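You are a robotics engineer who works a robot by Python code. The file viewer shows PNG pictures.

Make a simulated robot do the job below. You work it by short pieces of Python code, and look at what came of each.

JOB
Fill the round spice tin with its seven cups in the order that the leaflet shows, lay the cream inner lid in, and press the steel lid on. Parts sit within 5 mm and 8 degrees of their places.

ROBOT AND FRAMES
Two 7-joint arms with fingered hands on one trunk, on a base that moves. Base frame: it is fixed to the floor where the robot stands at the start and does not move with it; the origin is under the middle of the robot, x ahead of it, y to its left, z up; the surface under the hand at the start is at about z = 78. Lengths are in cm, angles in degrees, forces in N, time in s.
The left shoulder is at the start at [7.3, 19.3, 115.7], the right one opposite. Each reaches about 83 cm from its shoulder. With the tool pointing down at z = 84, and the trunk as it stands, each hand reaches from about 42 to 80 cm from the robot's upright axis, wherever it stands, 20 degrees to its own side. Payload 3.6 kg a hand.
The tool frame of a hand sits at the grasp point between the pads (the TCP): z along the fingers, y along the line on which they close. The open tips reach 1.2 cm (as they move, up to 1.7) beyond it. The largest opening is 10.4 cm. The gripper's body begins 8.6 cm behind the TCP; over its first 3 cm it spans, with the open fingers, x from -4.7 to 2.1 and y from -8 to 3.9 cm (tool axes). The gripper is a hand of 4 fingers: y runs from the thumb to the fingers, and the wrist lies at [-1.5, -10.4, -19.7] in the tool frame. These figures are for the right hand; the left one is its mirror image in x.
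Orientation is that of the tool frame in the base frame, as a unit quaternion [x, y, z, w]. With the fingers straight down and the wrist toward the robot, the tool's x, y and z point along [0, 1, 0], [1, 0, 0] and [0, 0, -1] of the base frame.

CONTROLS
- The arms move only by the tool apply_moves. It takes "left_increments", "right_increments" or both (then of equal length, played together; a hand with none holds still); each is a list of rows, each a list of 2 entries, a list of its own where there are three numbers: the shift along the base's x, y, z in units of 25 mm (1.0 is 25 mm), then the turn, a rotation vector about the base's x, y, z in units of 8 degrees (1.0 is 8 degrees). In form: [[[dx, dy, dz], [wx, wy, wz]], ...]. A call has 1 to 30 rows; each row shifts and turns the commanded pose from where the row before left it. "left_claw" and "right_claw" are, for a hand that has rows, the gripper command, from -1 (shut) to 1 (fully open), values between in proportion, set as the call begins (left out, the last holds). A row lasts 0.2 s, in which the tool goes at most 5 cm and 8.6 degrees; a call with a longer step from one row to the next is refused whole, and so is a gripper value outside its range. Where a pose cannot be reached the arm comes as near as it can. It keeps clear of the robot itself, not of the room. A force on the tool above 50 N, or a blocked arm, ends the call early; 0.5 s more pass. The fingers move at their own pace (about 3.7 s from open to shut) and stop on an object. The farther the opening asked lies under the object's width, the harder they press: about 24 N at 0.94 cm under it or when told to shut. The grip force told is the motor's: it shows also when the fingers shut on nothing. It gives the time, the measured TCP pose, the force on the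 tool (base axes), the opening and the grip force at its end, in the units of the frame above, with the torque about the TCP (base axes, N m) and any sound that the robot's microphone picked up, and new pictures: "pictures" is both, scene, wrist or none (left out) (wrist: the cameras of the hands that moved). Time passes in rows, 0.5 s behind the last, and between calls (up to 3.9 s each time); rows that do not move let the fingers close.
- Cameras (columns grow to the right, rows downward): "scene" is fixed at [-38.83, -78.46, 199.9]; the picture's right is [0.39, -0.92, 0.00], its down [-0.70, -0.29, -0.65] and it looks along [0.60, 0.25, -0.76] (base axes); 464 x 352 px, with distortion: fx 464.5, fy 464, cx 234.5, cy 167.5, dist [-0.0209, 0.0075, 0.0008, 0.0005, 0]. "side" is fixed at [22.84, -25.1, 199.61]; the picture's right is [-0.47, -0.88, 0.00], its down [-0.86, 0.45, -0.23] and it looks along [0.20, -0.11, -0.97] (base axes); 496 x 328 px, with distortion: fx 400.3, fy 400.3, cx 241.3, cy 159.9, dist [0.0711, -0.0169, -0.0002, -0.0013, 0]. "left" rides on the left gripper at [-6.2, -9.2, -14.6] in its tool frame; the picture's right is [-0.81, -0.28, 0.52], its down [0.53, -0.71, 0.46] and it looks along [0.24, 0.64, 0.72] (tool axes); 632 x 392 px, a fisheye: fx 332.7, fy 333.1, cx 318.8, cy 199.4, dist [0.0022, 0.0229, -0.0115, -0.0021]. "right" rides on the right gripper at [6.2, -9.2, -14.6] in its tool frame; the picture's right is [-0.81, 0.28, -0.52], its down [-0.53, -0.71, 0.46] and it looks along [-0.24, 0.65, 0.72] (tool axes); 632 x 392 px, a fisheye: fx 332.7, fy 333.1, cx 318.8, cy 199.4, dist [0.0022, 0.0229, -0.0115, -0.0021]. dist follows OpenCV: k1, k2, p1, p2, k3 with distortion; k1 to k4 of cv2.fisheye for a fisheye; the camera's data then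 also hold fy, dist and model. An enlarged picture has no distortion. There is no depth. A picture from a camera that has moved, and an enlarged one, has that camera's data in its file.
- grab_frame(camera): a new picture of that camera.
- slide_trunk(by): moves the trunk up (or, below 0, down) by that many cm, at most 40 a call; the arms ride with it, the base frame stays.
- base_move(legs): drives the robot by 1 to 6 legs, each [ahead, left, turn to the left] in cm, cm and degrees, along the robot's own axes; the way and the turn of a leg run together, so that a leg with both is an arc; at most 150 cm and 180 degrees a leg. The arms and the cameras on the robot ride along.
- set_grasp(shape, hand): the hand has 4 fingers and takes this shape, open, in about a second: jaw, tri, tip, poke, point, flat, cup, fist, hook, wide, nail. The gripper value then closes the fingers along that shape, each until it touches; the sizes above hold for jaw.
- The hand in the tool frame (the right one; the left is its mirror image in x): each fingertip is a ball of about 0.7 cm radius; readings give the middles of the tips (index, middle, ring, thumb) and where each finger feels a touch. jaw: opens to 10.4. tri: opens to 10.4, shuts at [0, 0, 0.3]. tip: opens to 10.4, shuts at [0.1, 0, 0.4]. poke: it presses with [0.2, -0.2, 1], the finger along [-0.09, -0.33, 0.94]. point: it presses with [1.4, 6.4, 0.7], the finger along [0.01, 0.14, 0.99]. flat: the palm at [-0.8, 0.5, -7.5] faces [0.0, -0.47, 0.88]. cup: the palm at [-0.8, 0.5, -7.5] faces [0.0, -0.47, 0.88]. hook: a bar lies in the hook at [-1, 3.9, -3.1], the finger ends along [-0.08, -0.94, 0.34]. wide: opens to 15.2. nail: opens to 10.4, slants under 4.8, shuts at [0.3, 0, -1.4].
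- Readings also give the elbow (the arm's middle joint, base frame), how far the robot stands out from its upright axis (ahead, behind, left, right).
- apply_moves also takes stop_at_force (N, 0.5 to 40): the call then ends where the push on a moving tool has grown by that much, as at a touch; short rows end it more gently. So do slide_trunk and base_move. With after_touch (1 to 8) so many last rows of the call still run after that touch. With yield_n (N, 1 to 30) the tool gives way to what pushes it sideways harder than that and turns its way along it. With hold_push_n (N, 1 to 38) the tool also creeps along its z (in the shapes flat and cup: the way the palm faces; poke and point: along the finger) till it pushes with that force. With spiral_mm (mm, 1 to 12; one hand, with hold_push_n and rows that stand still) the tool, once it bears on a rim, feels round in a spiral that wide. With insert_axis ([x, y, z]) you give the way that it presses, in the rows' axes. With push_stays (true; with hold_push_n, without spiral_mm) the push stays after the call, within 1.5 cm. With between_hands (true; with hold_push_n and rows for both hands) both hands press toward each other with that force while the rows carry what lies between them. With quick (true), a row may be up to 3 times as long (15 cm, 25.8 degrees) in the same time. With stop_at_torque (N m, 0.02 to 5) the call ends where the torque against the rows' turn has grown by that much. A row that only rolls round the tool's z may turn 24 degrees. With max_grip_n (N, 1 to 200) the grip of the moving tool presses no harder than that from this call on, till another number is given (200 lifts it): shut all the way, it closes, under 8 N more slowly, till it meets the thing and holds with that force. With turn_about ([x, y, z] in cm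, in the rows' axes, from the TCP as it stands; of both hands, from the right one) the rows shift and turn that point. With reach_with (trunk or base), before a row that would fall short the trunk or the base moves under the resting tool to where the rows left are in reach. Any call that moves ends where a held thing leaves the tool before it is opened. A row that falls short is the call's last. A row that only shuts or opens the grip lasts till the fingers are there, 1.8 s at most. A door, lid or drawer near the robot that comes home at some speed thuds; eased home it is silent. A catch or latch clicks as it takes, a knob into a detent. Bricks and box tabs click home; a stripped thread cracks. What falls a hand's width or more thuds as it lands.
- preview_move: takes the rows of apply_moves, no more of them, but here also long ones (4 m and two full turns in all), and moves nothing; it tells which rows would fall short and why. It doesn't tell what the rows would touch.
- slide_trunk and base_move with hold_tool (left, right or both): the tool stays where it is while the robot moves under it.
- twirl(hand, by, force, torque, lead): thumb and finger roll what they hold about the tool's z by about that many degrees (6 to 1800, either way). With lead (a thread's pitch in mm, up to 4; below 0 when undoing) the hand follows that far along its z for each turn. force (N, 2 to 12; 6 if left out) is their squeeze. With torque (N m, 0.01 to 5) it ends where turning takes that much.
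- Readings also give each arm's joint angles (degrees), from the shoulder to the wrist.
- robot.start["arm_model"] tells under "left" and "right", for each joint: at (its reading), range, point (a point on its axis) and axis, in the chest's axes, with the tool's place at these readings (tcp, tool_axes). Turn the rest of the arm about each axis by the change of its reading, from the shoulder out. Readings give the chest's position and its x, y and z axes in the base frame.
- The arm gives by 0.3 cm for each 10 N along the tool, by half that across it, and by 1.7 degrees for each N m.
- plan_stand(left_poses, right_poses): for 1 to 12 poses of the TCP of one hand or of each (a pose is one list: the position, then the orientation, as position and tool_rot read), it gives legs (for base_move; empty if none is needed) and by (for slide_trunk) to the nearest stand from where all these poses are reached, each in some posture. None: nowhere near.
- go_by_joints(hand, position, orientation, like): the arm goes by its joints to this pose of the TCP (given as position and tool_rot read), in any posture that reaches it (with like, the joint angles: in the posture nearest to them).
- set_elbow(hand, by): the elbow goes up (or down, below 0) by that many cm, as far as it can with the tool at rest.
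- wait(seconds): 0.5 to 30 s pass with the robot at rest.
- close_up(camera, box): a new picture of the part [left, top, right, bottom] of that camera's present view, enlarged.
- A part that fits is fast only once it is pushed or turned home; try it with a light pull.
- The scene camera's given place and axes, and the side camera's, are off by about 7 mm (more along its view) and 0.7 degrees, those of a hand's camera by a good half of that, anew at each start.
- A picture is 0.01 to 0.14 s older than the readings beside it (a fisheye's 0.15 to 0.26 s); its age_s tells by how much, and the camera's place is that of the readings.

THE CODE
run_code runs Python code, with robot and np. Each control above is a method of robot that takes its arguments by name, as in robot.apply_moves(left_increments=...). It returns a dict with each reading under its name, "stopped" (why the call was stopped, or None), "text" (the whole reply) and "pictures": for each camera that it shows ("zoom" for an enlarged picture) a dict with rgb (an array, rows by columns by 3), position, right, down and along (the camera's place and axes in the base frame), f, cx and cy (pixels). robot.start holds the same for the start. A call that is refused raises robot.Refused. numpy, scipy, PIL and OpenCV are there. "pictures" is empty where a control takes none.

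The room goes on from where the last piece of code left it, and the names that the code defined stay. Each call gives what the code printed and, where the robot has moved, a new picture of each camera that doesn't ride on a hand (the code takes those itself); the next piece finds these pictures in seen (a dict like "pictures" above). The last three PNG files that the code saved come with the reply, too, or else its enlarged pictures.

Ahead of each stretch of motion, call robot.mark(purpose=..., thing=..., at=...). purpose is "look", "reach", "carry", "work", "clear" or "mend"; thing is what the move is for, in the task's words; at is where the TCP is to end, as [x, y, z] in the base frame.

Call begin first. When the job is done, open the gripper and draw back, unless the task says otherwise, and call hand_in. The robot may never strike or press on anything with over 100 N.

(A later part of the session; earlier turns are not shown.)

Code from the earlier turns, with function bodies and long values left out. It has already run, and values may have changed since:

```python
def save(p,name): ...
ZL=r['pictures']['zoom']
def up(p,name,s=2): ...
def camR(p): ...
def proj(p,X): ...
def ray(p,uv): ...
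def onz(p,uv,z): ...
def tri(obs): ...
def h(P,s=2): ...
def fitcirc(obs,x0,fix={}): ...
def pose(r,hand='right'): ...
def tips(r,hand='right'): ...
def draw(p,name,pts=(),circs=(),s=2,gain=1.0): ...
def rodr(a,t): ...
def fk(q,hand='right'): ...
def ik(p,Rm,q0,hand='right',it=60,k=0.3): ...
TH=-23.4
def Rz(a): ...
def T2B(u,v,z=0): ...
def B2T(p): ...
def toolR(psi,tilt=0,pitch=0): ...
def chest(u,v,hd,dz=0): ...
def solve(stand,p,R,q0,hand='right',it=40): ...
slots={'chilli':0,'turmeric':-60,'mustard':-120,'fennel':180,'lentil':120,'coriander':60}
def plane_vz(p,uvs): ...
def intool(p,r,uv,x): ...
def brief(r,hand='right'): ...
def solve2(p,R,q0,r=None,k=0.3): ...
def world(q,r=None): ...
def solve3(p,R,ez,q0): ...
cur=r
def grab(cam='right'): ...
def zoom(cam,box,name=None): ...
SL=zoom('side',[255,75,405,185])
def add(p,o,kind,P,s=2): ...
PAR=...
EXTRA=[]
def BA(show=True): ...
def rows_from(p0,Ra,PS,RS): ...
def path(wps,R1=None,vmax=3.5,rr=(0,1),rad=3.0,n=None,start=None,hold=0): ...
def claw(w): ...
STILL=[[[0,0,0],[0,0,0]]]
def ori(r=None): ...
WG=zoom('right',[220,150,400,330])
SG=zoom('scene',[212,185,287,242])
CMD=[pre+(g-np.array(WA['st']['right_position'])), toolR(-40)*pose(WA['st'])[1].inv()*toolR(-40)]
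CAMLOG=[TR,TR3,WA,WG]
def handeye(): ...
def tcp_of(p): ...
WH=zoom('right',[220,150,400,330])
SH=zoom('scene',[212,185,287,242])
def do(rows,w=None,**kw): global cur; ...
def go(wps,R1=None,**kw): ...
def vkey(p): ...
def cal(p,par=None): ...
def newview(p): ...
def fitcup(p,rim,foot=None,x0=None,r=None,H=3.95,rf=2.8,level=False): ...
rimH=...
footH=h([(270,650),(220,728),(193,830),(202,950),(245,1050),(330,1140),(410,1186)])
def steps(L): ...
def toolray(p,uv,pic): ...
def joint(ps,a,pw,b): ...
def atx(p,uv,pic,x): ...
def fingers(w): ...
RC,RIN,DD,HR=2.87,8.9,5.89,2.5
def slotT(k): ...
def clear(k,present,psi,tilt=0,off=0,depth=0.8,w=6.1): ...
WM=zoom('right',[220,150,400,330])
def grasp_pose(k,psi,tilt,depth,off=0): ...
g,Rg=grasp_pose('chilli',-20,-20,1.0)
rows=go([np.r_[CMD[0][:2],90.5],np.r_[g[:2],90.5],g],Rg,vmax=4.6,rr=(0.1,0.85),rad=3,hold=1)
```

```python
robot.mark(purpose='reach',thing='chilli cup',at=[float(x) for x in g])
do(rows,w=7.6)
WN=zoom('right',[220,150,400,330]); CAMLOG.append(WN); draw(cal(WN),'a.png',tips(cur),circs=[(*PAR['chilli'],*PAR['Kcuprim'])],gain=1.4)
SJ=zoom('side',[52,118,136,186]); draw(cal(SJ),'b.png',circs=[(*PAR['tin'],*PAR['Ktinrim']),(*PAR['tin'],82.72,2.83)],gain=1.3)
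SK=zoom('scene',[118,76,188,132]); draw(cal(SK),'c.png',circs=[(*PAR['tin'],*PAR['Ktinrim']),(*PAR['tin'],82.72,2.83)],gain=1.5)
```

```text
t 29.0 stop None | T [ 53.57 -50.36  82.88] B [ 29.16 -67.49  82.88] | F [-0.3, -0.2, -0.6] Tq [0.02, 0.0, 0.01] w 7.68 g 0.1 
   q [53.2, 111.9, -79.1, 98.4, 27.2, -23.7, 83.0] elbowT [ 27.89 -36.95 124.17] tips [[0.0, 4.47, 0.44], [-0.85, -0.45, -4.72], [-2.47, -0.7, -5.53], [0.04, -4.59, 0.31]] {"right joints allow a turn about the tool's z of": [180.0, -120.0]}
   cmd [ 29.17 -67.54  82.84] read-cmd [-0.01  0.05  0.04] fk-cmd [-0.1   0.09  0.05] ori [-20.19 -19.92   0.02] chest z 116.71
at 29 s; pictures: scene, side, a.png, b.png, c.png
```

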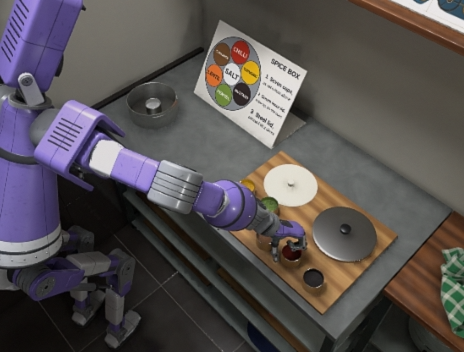

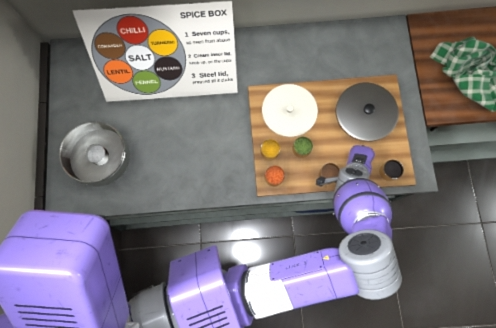

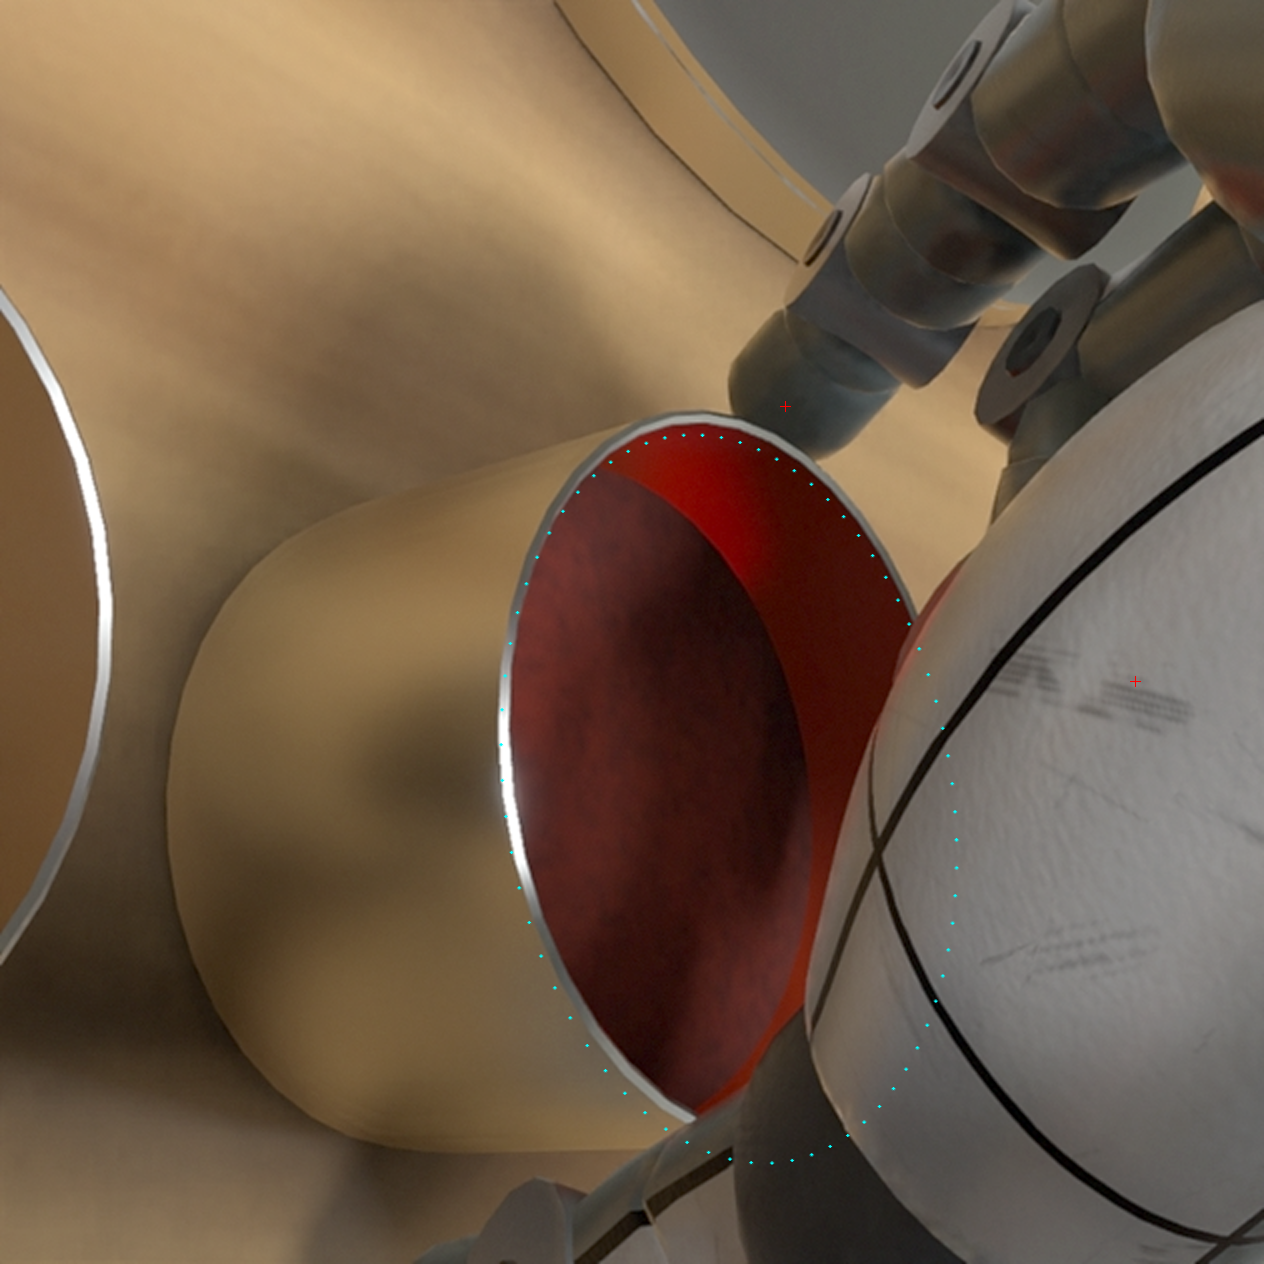

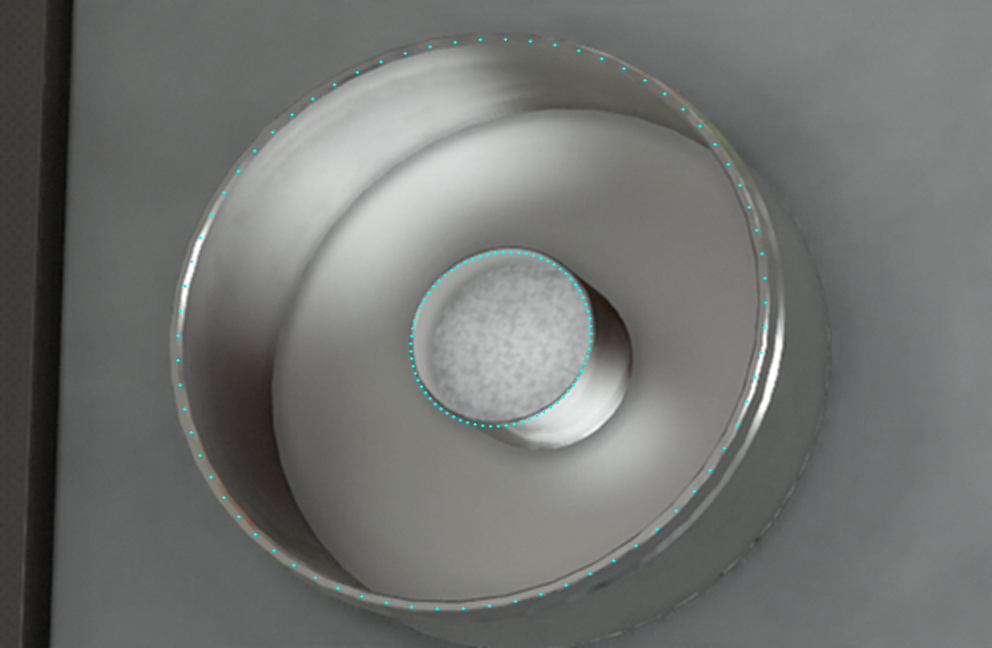

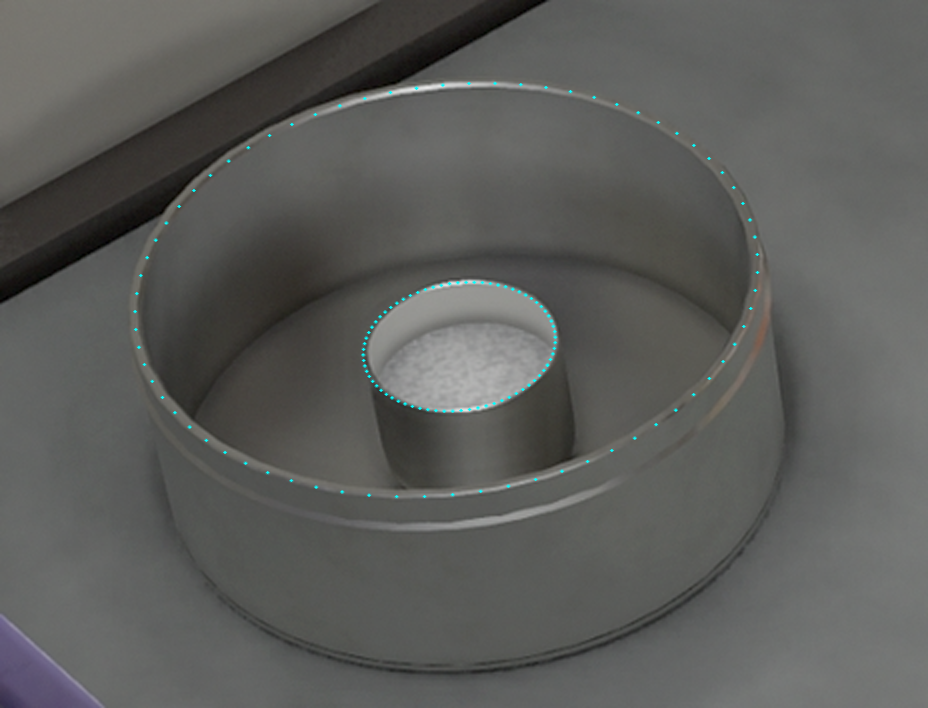

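```python
def inhand(p,rim,foot=None):
    c=fitcup(p,rim,foot,level=foot is None); P,R=tcp_of(p); y=R.apply([0,1,0]); y[2]=0;y/=np.linalg.norm(y); x=np.array([-y[1],y[0],0]); e=c[0]-P-R.apply([-0.04,0,0.32])
    t=np.r_[c[2],0]; print('rim',c[0],'foot',c[1],'rms',c[3],'| from pinch: across %.2f along %.2f up %.2f | lean across %.1f along %.1f'%(e@x,e@y,e[2],t@x,t@y)); return c,e@x,e@y
rimN=h([(695,417),(635,432),(580,478),(535,555),(510,650),(504,740),(516,850),(555,965),(615,1060),(685,1116),(760,430),(830,485),(885,560),(912,612)])
footN=h([(300,530),(230,598),(183,700),(166,810),(185,940),(240,1050),(310,1115)])
inhand(WN,rimN); c,ex,ey=inhand(WN,rimN,footN)
newview(WN); add(WN,'chilli','cuprim',rimN,0); add(WN,'coriander','cuprim',[(15,315),(60,410),(93,510),(106,610),(98,730),(70,830),(25,915)])
```

```text
rim [ 29.2  -67.7   83.58] foot [ 29.2  -67.7   79.63] rms 0.015 | from pinch: across -0.08 along 0.15 up 0.83 | lean across -0.0 along -0.0
rim [ 29.21 -67.79  83.49] foot [ 29.26 -67.81  79.54] rms 0.014 | from pinch: across -0.15 along 0.22 up 0.74 | lean across -0.3 along -0.7
at 29 s; pictures: none, as the robot has not moved
```

```python
X=onz(cal(ZL),[(102,293.5),(474.5,267)],78.6); d=X[0]-X[1]; HL=np.degrees(np.arctan2(d[1],d[0]))-90; print('leaflet heading',HL)
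X=onz(cal(SL),h([(17,66),(882,3)]),79.4); d=X[0]-X[1]; print('board heading',np.degrees(np.arctan2(d[1],d[0]))-90)
def er(k): a=np.radians(HL+slots[k]); return np.array([np.cos(a),np.sin(a)])
def et(k): e=er(k); return np.array([-e[1],e[0]])
def place_pose(k,psi,tilt,z,dr=0,dt=0,off=0):
    R=toolR(psi,tilt); return np.r_[PAR['tin']+(DD+dr)*er(k)+dt*et(k),z]+off*toolR(psi).apply([1,0,0])-R.apply([-0.04,0,0.32]),R
r=do(STILL*2,w=4.8,max_grip_n=10)
zg=CMD[0][2]+CMD[1].apply([-0.04,0,0.32])[2]
pp,Rp=place_pose('chilli',84,-20,zg-0.8+4.1+0.8,dr=-0.4)
rows=go([np.r_[CMD[0][:2],91.5],np.r_[pp[:2],92.5],pp],Rp,vmax=4.6,rr=(0.1,0.88),rad=3,hold=2)
pv=robot.preview_move(right_increments=rows); print(len(rows),pv['text'])
if r['right_gripper_force']>5 and pv['text'].startswith('every'):
    robot.mark(purpose='carry',thing='chilli cup',at=[float(pp[0]),float(pp[1]),82.0])
    do(rows)
    WO=zoom('right',[120,60,430,392]); CAMLOG.append(WO); draw(cal(WO),'a.png',circs=[(*PAR['tin'],*PAR['Ktinrim']),(*PAR['tin'],82.72,2.83)],gain=1.5)
    WP=zoom('right',[220,150,400,330]); draw(cal(WP),'b.png',gain=1.5)
    SJ2=zoom('side',[52,118,136,186]); draw(cal(SJ2),'c.png',gain=1.3)
```

```text
leaflet heading -24.04892189249594
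board heading -23.939018394372994
t 30.5 stop None | T [ 53.56 -50.36  82.88] B [ 29.15 -67.49  82.88] | F [-0.2, -0.2, 0.4] Tq [0.06, -0.01, -0.05] w 5.0 g 6.6 
   q [53.2, 111.9, -79.1, 98.4, 27.2, -23.7, 83.0] elbowT [ 27.89 -36.95 124.17] tips [[-0.02, 3.09, 0.35], [-0.82, -0.45, -5.38], [-2.45, -0.67, -6.21], [-0.04, -3.5, 0.19]] {'left_mean force': [-0.08, 0.07, -0.16], 'right_mean force': [0.16, 0.22, 0.06], 'right_touch': [[0.08, 2.7, 0.39], None, None, [0.09, -2.96, 0.35]], "right joints allow a turn about the tool's z of": [180.0, -120.0]}
   cmd [ 29.17 -67.54  82.84] read-cmd [-0.02  0.05  0.04] fk-cmd [-0.09  0.08  0.05] ori [-20.19 -19.92   0.02] chest z 116.71
26 every row is in reach
right fingertips at the last pose, as now bent (base frame): [[76.5, 0.4, 86.6], [73.7, -2.1, 92.3], [74.7, -3.0, 93.7], [73.2, -5.3, 86.7]]
t 36.2 stop None | T [69.63 27.64 87.05] B [74.88 -2.29 87.05] | F [0.7, 0.1, -1.2] Tq [0.03, -0.01, 0.0] w 5.05 g 6.2 
   q [81.9, 15.9, -51.9, 85.3, 45.8, -67.1, -25.1] elbowT [49.32 -6.5  98.57] tips [[-0.02, 3.09, 0.35], [-0.94, -0.22, -5.89], [-2.44, -0.46, -6.53], [-0.03, -3.61, 0.36]] {'left_mean force': [0.37, -0.31, 0.05], 'right_mean force': [-0.41, -0.27, -0.75], 'right_touch': [[0.05, 2.55, 0.39], None, None, [-0.13, -3.06, 0.37]], "right joints allow a turn about the tool's z of": [160.0, -70.0]}
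   cmd [74.86 -2.28 86.94] read-cmd [ 0.02 -0.01  0.11] fk-cmd [-0.05 -0.07 -0.05] ori [ 83.75 -20.25   0.  ] chest z 116.67
at 36 s; pictures: scene, side, a.png, b.png, c.png
```

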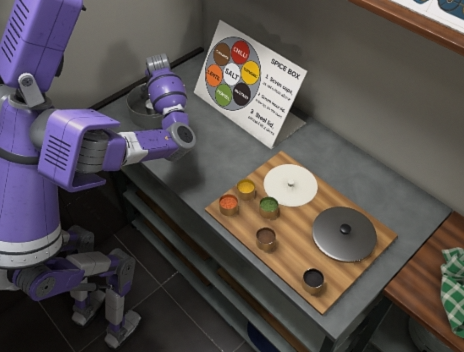

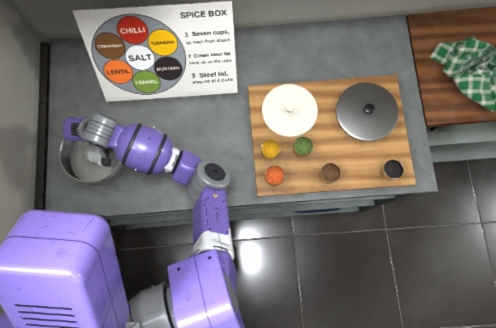

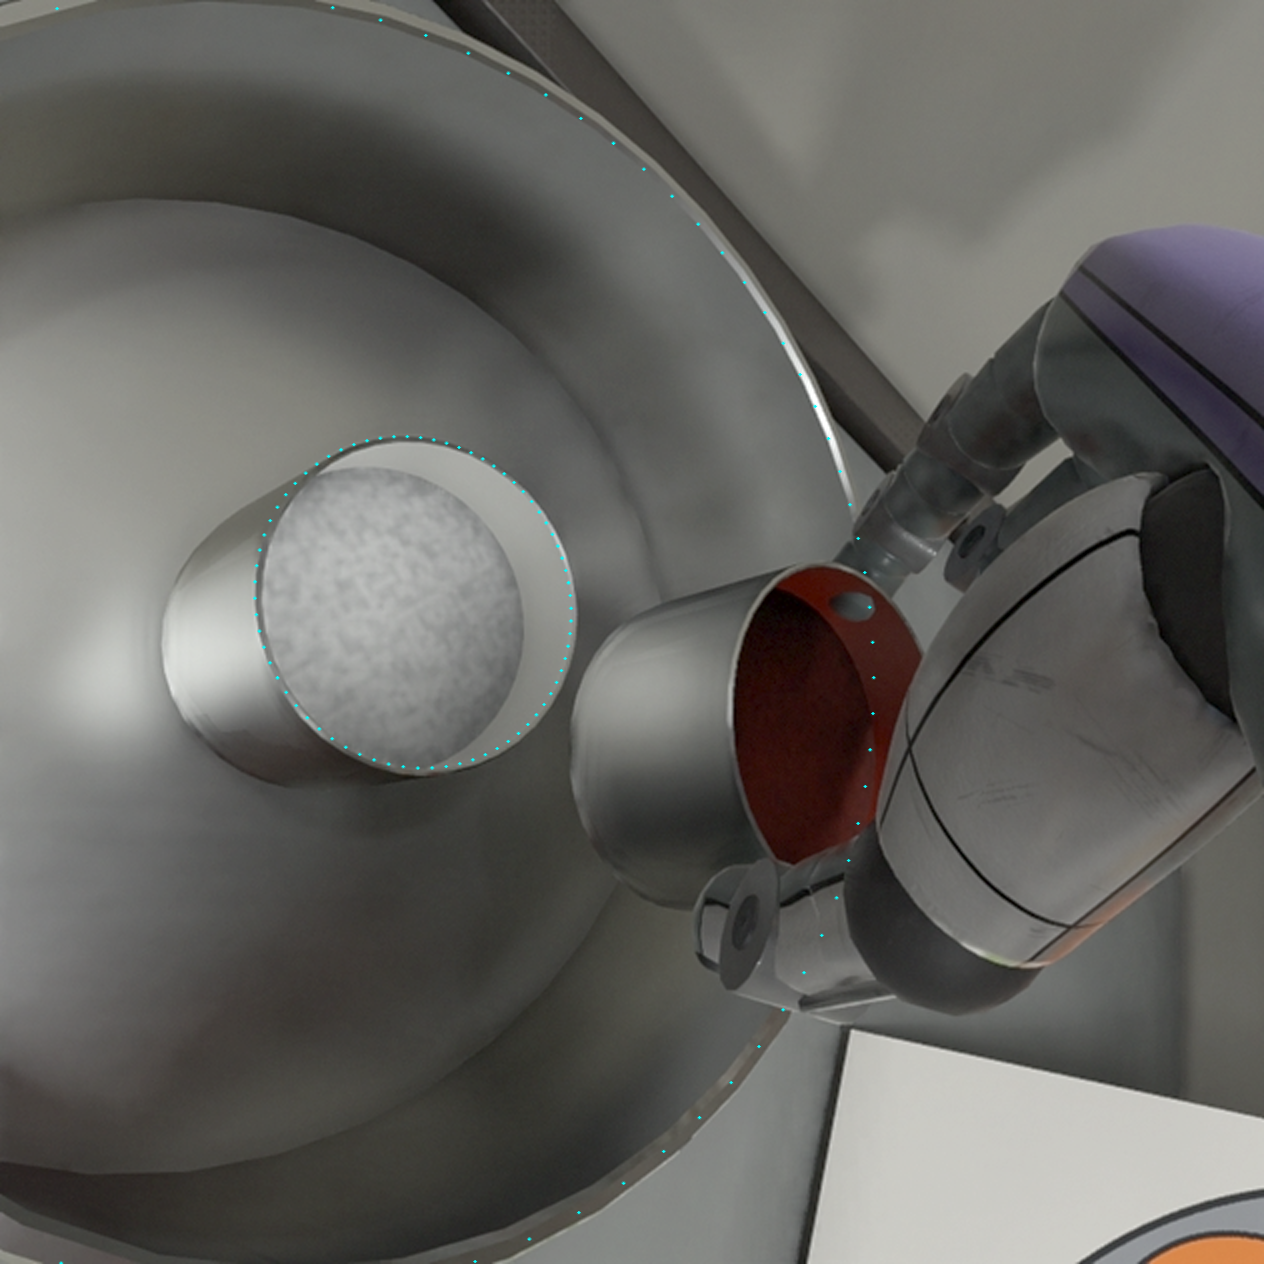

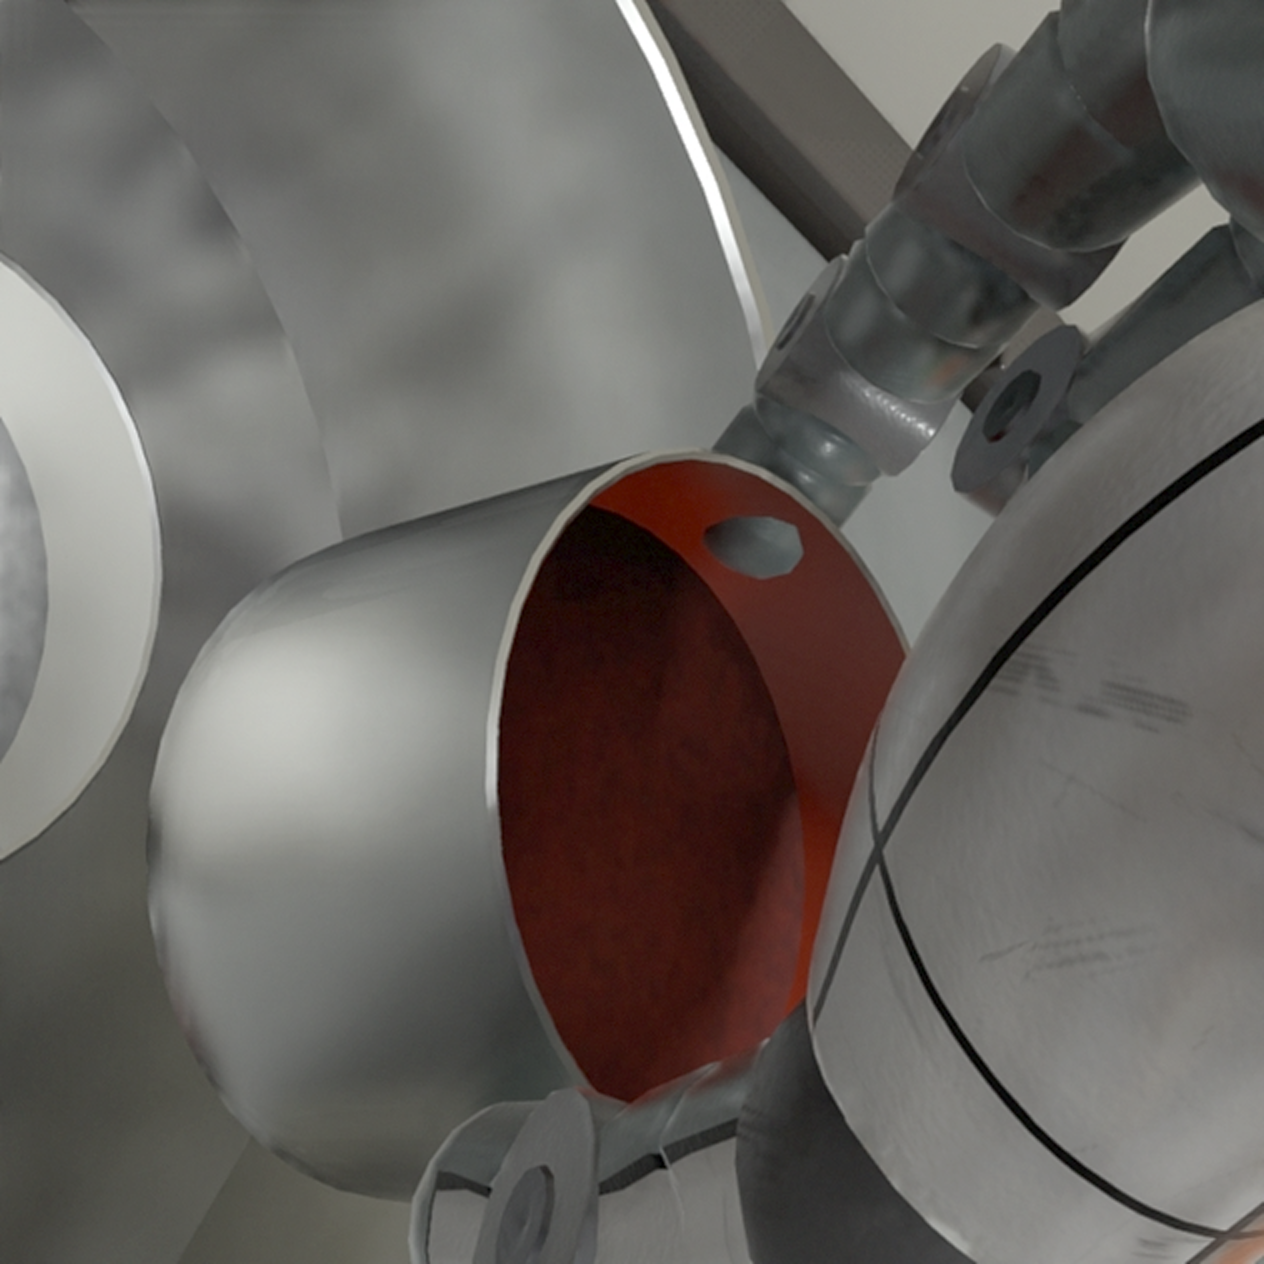

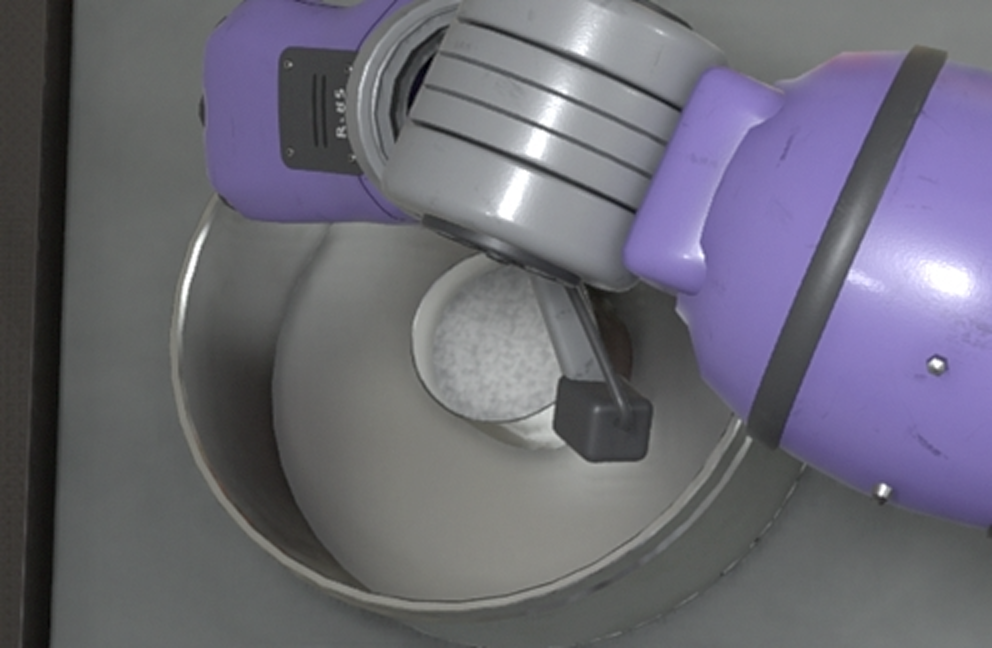

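```python
rimO=h([(30,12),(300,2),(380,17),(470,49),(560,99),(640,159),(720,243),(780,330),(822,420),(848,495),(770,1025),(720,1090),(650,1160),(570,1214),(490,1252),(60,1250),(15,1225)])
saltO=h([(405,439),(340,456),(290,495),(263,555),(260,615),(280,680),(325,735),(380,765),(440,771),(500,753),(550,702),(574,635),(568,560),(530,495),(470,453)])
rimP=h([(690,456),(630,468),(575,507),(530,572),(502,660),(491,760),(496,870),(522,980),(565,1070),(760,470),(825,520),(875,588),(903,645)])
footP=h([(300,565),(235,610),(180,692),(151,790),(148,890),(172,1000),(225,1100),(290,1162),(350,1190)])
newview(WO); add(WO,'tin','tinrim',rimO,0); PAR['salt2']=PAR['tin'].copy(); PAR['Kcupin']=np.array([82.72,2.83]); add(WO,'salt2','cupin',saltO,0)
EXTRA.append(lambda P:[(P['Kcupin'][1]-P['Kcuprim'][1])/0.003,(P['Kcuprim'][0]-P['Kcupin'][0]-0.8)/0.1])
add(SJ,'salt2','cupin',[(508,247),(440,275),(412,342),(432,400),(492,422),(562,394),(593,325),(570,269)])
add(SK,'salt2','cupin',[(470,280),(400,301),(366,352),(395,399),(452,411),(520,392),(557,338),(530,294)])
newview(WM); add(WM,'salt2','cupin',[(630,407),(545,421),(470,462),(415,526),(380,615),(372,720),(390,835),(445,950),(530,1038),(620,1085),(720,420),(840,490),(920,575)])
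add(WM,'tin','tinfloor',[(10,85),(100,68),(220,60),(340,71),(460,98),(580,141)])
BA(); print()
def rt(k,xy): e=np.asarray(xy)[:2]-PAR['tin']; return np.array([e@er(k),e@et(k)])
c,ex,ey=inhand(WP,rimP,footP); print('rim r,t',rt('chilli',c[0]),'foot r,t',rt('chilli',c[1]),'salt',rt('chilli',PAR['salt2']))
inhand(WN,rimN,footN);inhand(WH,rimH,footH);
```

```text
scene [ 0.69 -0.05  0.79  0.1   0.17 -0.38] +- [0.25 0.29 0.28 0.11 0.1  0.09]
side [ 0.47 -0.18  0.05  0.04  0.38 -0.43] +- [0.29 0.34 0.16 0.16 0.13 0.08]
right [ 0.15 -0.04  0.72 -0.11  0.21  0.2 ] +- [0.09 0.06 0.09 0.15 0.11 0.13]
left [-0.  0. -0.  0. -0.  0.] +- [0.35 0.35 0.52 0.3  0.3  0.3 ]
tin [69.95 -0.04] +- [0.08 0.07]
cream [ 55.22 -59.12] +- [0.09 0.07]
steel [ 43.22 -79.9 ] +- [0.1  0.09]
chilli [ 29.14 -67.67] +- [0.08 0.07]
turmeric [ 46.31 -46.96] +- [0.07 0.05]
mustard [ 23.85 -75.6 ] +- [0.1  0.08]
fennel [ 42.44 -56.04] +- [0.07 0.05]
lentil [ 38.63 -44.2 ] +- [0.06 0.05]
coriander [ 31.52 -59.  ] +- [0.08 0.06]
salt [ 35.4  -51.96] +- [0.07 0.05]
Ktinrim [85.17  9.06] +- [0.12 0.02]
Ktinfoot [78.17  9.15] +- [0.13 0.05]
Kcuprim [83.52  2.84] +- [0.1  0.01]
Kcupfoot [79.41  2.79] +- [0.16 0.04]
Kcream [79.66  8.74] +- [0.12 0.02]
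Kcreamknob [81.13  1.08] +- [0.13 0.02]
Ksteel [80.4   9.57] +- [0.12 0.03]
Ksteelfoot [79.37  9.67] +- [0.15 0.11]
Ksteelknob [82.81  1.59] +- [0.12 0.02]
Ktinfloor [78.52  8.89] +- [0.13 0.04]
V5.1 [-0.05 -0.02  0.01 -0.04 -0.04  0.03] +- [0.07 0.06 0.06 0.11 0.1  0.11]
V9.8 [ 0.05 -0.05  0.   -0.41  0.08 -0.04] +- [0.06 0.06 0.06 0.16 0.11 0.11]
V13.3 [-0.04  0.04  0.    0.04  0.03  0.01] +- [0.05 0.06 0.07 0.12 0.12 0.12]
V14.3 [ 0.    0.   -0.    0.01  0.    0.  ] +- [0.05 0.05 0.07 0.11 0.11 0.12]
V19.8 [ 0.03 -0.02 -0.03 -0.03 -0.05  0.01] +- [0.06 0.06 0.06 0.11 0.12 0.12]
V29.0 [-0.01  0.03 -0.02  0.05 -0.   -0.01] +- [0.05 0.06 0.06 0.13 0.11 0.12]
V36.2 [-0.01 -0.03  0.01 -0.    0.01  0.02] +- [0.06 0.06 0.05 0.11 0.11 0.12]
salt2 [69.99 -0.15] +- [0.08 0.07]
Kcupin [82.74  2.84] +- [0.12 0.01]
V23.5 [0.04 0.05 0.04 0.11 0.   0.02] +- [0.06 0.07 0.07 0.15 0.11 0.12]
[('tin', 'tinfoot', 'right', 1.6), ('cream', 'creamknob', 'right', 1.2), ('steel', 'steel', 'side', 1.1), ('tin', 'tinfloor', 'right', 1.9), ('tin', 'tinfloor', 'right', 1.3)]
[-0.03  0.04 -0.01] [-0.01 -0.04 -0.02] [-0.16  0.03 -0.05] [0.03 0.03 0.02] [ 0.08 -0.03  0.05] 
rim [74.96 -2.52 87.57] foot [74.98 -2.51 83.62] rms 0.014 | from pinch: across -0.08 along -0.21 up 0.78 | lean across 0.3 along -0.3
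rim r,t [ 5.58 -0.22] foot r,t [ 5.6  -0.21] salt [ 0.08 -0.08]
rim [ 29.16 -67.74  83.45] foot [ 29.2  -67.74  79.5 ] rms 0.013 | from pinch: across -0.13 along 0.15 up 0.71 | lean across -0.4 along -0.5
rim [ 35.34 -51.94  83.54] foot [ 35.4  -51.98  79.59] rms 0.013 | from pinch: across 0.19 along -0.10 up 0.95 | lean across -0.7 along -0.9
at 36 s; pictures: none, as the robot has not moved
```

```python
def insert(k,dr,dt,depth,dt2=0,dr2=0,f=2.5):
    d=dr*er(k)+dt*et(k); d2=dt2*et(k)+dr2*er(k); L=[(*(d*0.7),-0.1),(*(d*0.3),-0.2),(0,0,-0.3),(0,0,-0.35),(0,0,-0.45)]
    rest=depth-1.4-0.45; n=int(np.ceil(rest/0.5)); L+=[(*(d2/n),-rest/n)]*n+[(0,0,-0.25),(0,0,-0.15)]+[(0,0,-0.1)]*5
    c=CMD[0]+np.r_[d+d2,0]; R=CMD[1]; r=do(steps(L),stop_at_force=f)
    if r['stopped']: CMD[0]=np.r_[c[:2],(pose(r)[0][2]+world(r['right_joint angles'])[0][2]+0.04)/2]; CMD[1]=R
    print('went down',c[2]-CMD[0][2]); return r
insert('chilli',0.34,0.22,4.9)
WQ=zoom('right',[120,60,430,392]); CAMLOG.append(WQ); draw(cal(WQ),'a.png',circs=[(*PAR['tin'],*PAR['Ktinrim']),(*PAR['salt2'],*PAR['Kcupin']),(*(PAR['tin']+DD*er('chilli')),*PAR['Kcupin'])],gain=1.5)
```

```text
t 40.3 stop stopped in row 18 (right hand): the force on the tool changed by as much as was asked; the commanded pose now lies on the row's line, as far along as the tool got | T [69.95 27.89 82.04] B [75.27 -2.18 82.04] | F [-0.6, -0.2, 0.2] Tq [0.01, 0.0, -0.01] w 5.05 g 6.1 
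   q [78.3, 14.8, -53.2, 80.2, 43.9, -60.6, -28.0] elbowT [48.04 -6.43 96.86] tips [[-0.02, 3.09, 0.35], [-0.94, -0.22, -5.89], [-2.44, -0.46, -6.53], [-0.03, -3.61, 0.36]] {'right_touch': [[0.03, 2.63, 0.45], None, None, [-0.05, -2.99, 0.26]], "right joints allow a turn about the tool's z of": [150.0, -70.0], 'stopped in row 18 (right hand)': "the force on the tool changed by as much as was asked; the commanded pose now lies on the row's line, as far along as the tool got"}
   cmd [75.26 -2.22 81.59] read-cmd [0.01 0.04 0.45] fk-cmd [-0.07 -0.04  0.43] ori [ 83.75 -20.25   0.  ] chest z 116.67
went down 4.891512447669456
at 40 s; pictures: scene, side, a.png
```

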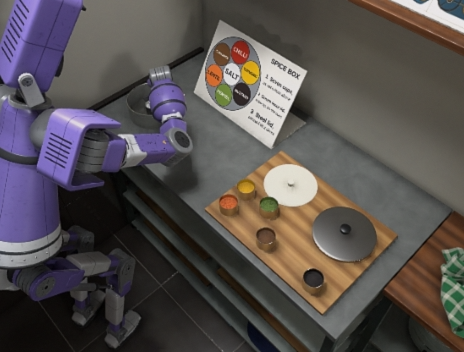

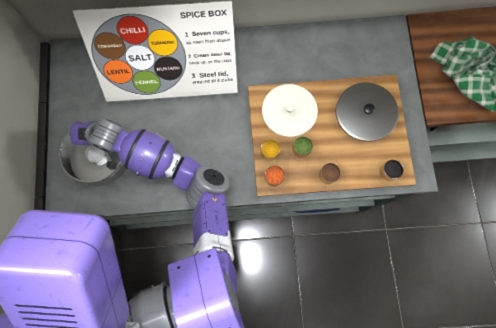

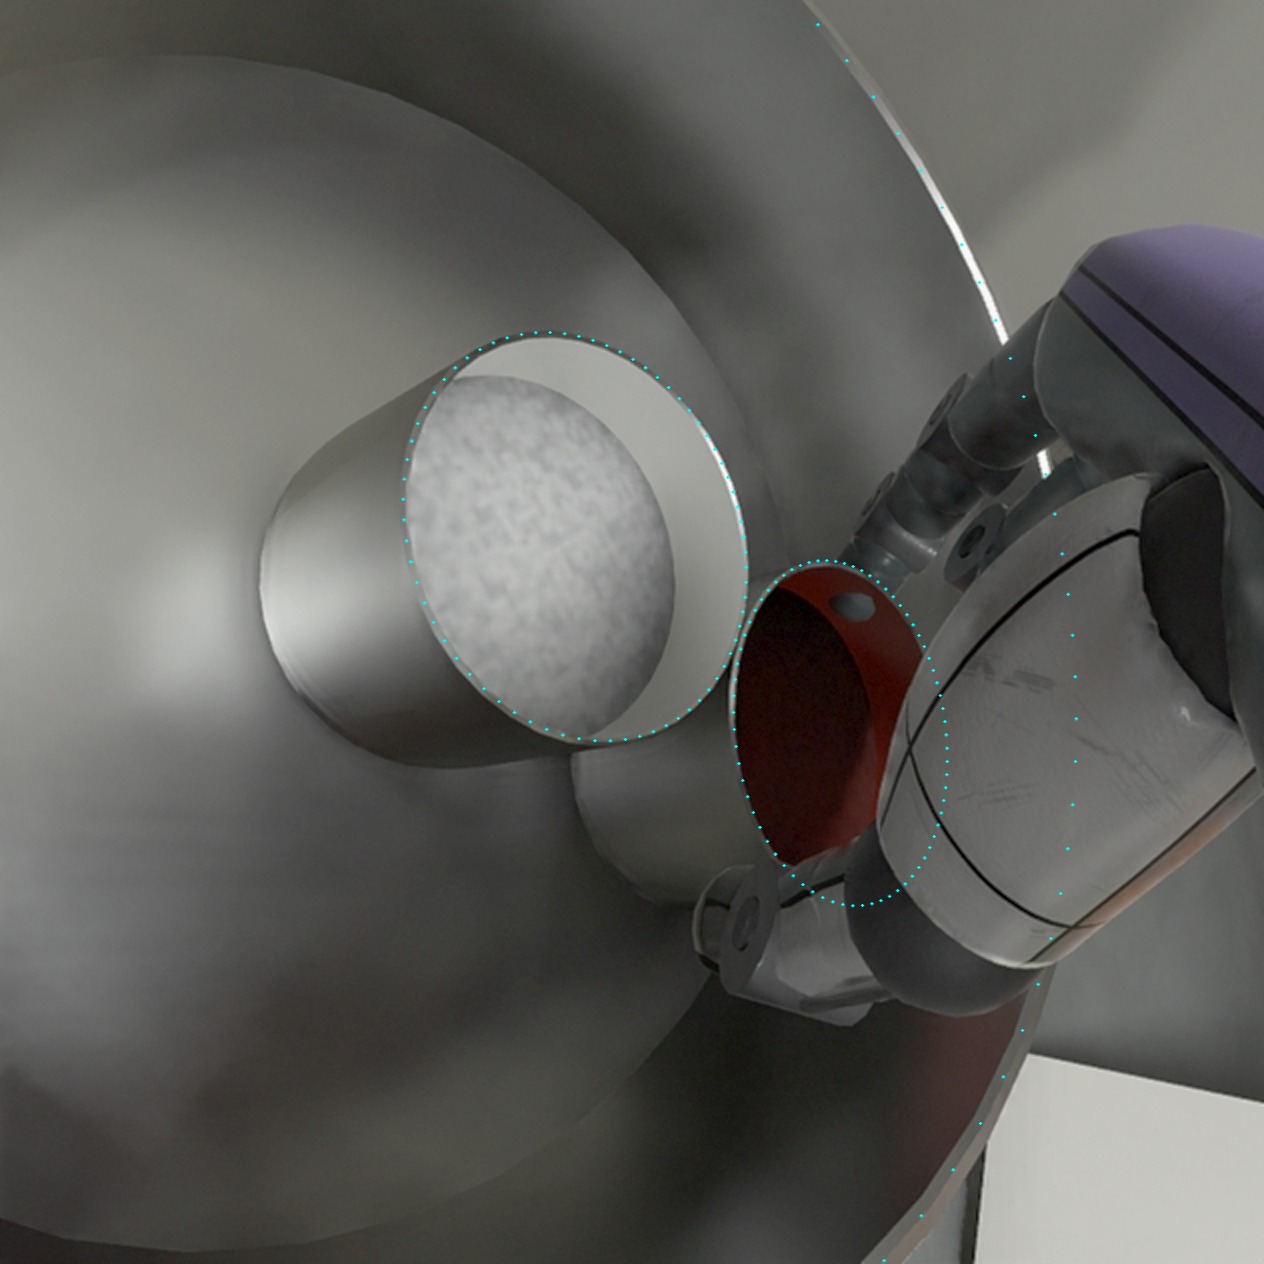

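```python
def tinview(ks):
    C=[(*PAR['tin'],*PAR['Ktinrim']),(*PAR['tin'],*PAR['Kcupin'])]+[(*(PAR['tin']+DD*er(k)),*PAR['Kcupin']) for k in ks]; return C
robot.mark(purpose='clear',thing='chilli cup',at=[float(CMD[0][0]),float(CMD[0][1]),90.0])
do(STILL,w=6.4)
g,Rg=grasp_pose('turmeric',-30,-15,0.9)
rows=go([np.r_[CMD[0][:2],91],np.r_[g[:2],90],g],Rg,vmax=4.6,rr=(0.12,0.88),rad=3,hold=1)
pv=robot.preview_move(right_increments=rows); print(len(rows),pv['text'])
if pv['text'].startswith('every'):
    robot.mark(purpose='reach',thing='turmeric cup',at=[float(x) for x in g])
    do(rows,w=7.2)
    WN=zoom('right',[220,150,400,330]); CAMLOG.append(WN); draw(cal(WN),'a.png',tips(cur),circs=[(*PAR['turmeric'],*PAR['Kcuprim'])],gain=1.4)
    SJ=zoom('side',[52,118,136,186]); draw(cal(SJ),'b.png',circs=tinview(['chilli']),gain=1.3)
```

```text
t 41.6 stop None | T [69.96 27.89 82.01] B [75.28 -2.19 82.01] | F [0.2, -0.6, 0.0] Tq [-0.01, -0.02, 0.02] w 6.44 g 0.0 
   q [78.3, 14.8, -53.2, 80.1, 43.9, -60.6, -28.0] elbowT [48.26 -6.14 97.08] tips [[-0.04, 3.87, 0.48], [-0.8, -0.27, -4.92], [-2.49, -0.8, -5.61], [-0.06, -4.07, 0.27]] {'left_mean force': [0.1, -0.1, -0.12], 'right_mean force': [0.04, 0.13, 0.14], "right joints allow a turn about the tool's z of": [150.0, -70.0]}
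   cmd [75.26 -2.22 82.05] read-cmd [ 0.02  0.03 -0.04] fk-cmd [-0.05 -0.09 -0.08] ori [ 83.75 -20.25   0.  ] chest z 116.67
24 every row is in reach
right fingertips at the last pose, as now bent (base frame): [[48.6, -50.1, 82.5], [46.5, -46.4, 87.9], [45.2, -46.9, 89.0], [43.9, -43.6, 82.6]]
t 46.7 stop None | T [ 61.26 -24.68  82.83] B [ 46.42 -46.98  82.83] | F [0.5, -1.0, 0.0] Tq [0.03, 0.01, -0.02] w 7.09 g 0.1 
   q [20.5, 61.5, -0.3, 120.2, 21.2, -95.3, 62.2] elbowT [ 30.81 -33.07 100.43] tips [[-0.06, 4.33, 0.38], [-0.9, -0.46, -4.69], [-2.49, -0.8, -5.61], [-0.17, -4.3, 0.32]] {"right joints allow a turn about the tool's z of": [30.0, -90.0]}
   cmd [ 46.41 -46.89  82.91] read-cmd [ 0.01 -0.09 -0.08] fk-cmd [-0.07 -0.1  -0.12] ori [-30.05 -15.19   0.18] chest z 116.71
at 47 s; pictures: scene, side, a.png, b.png
```

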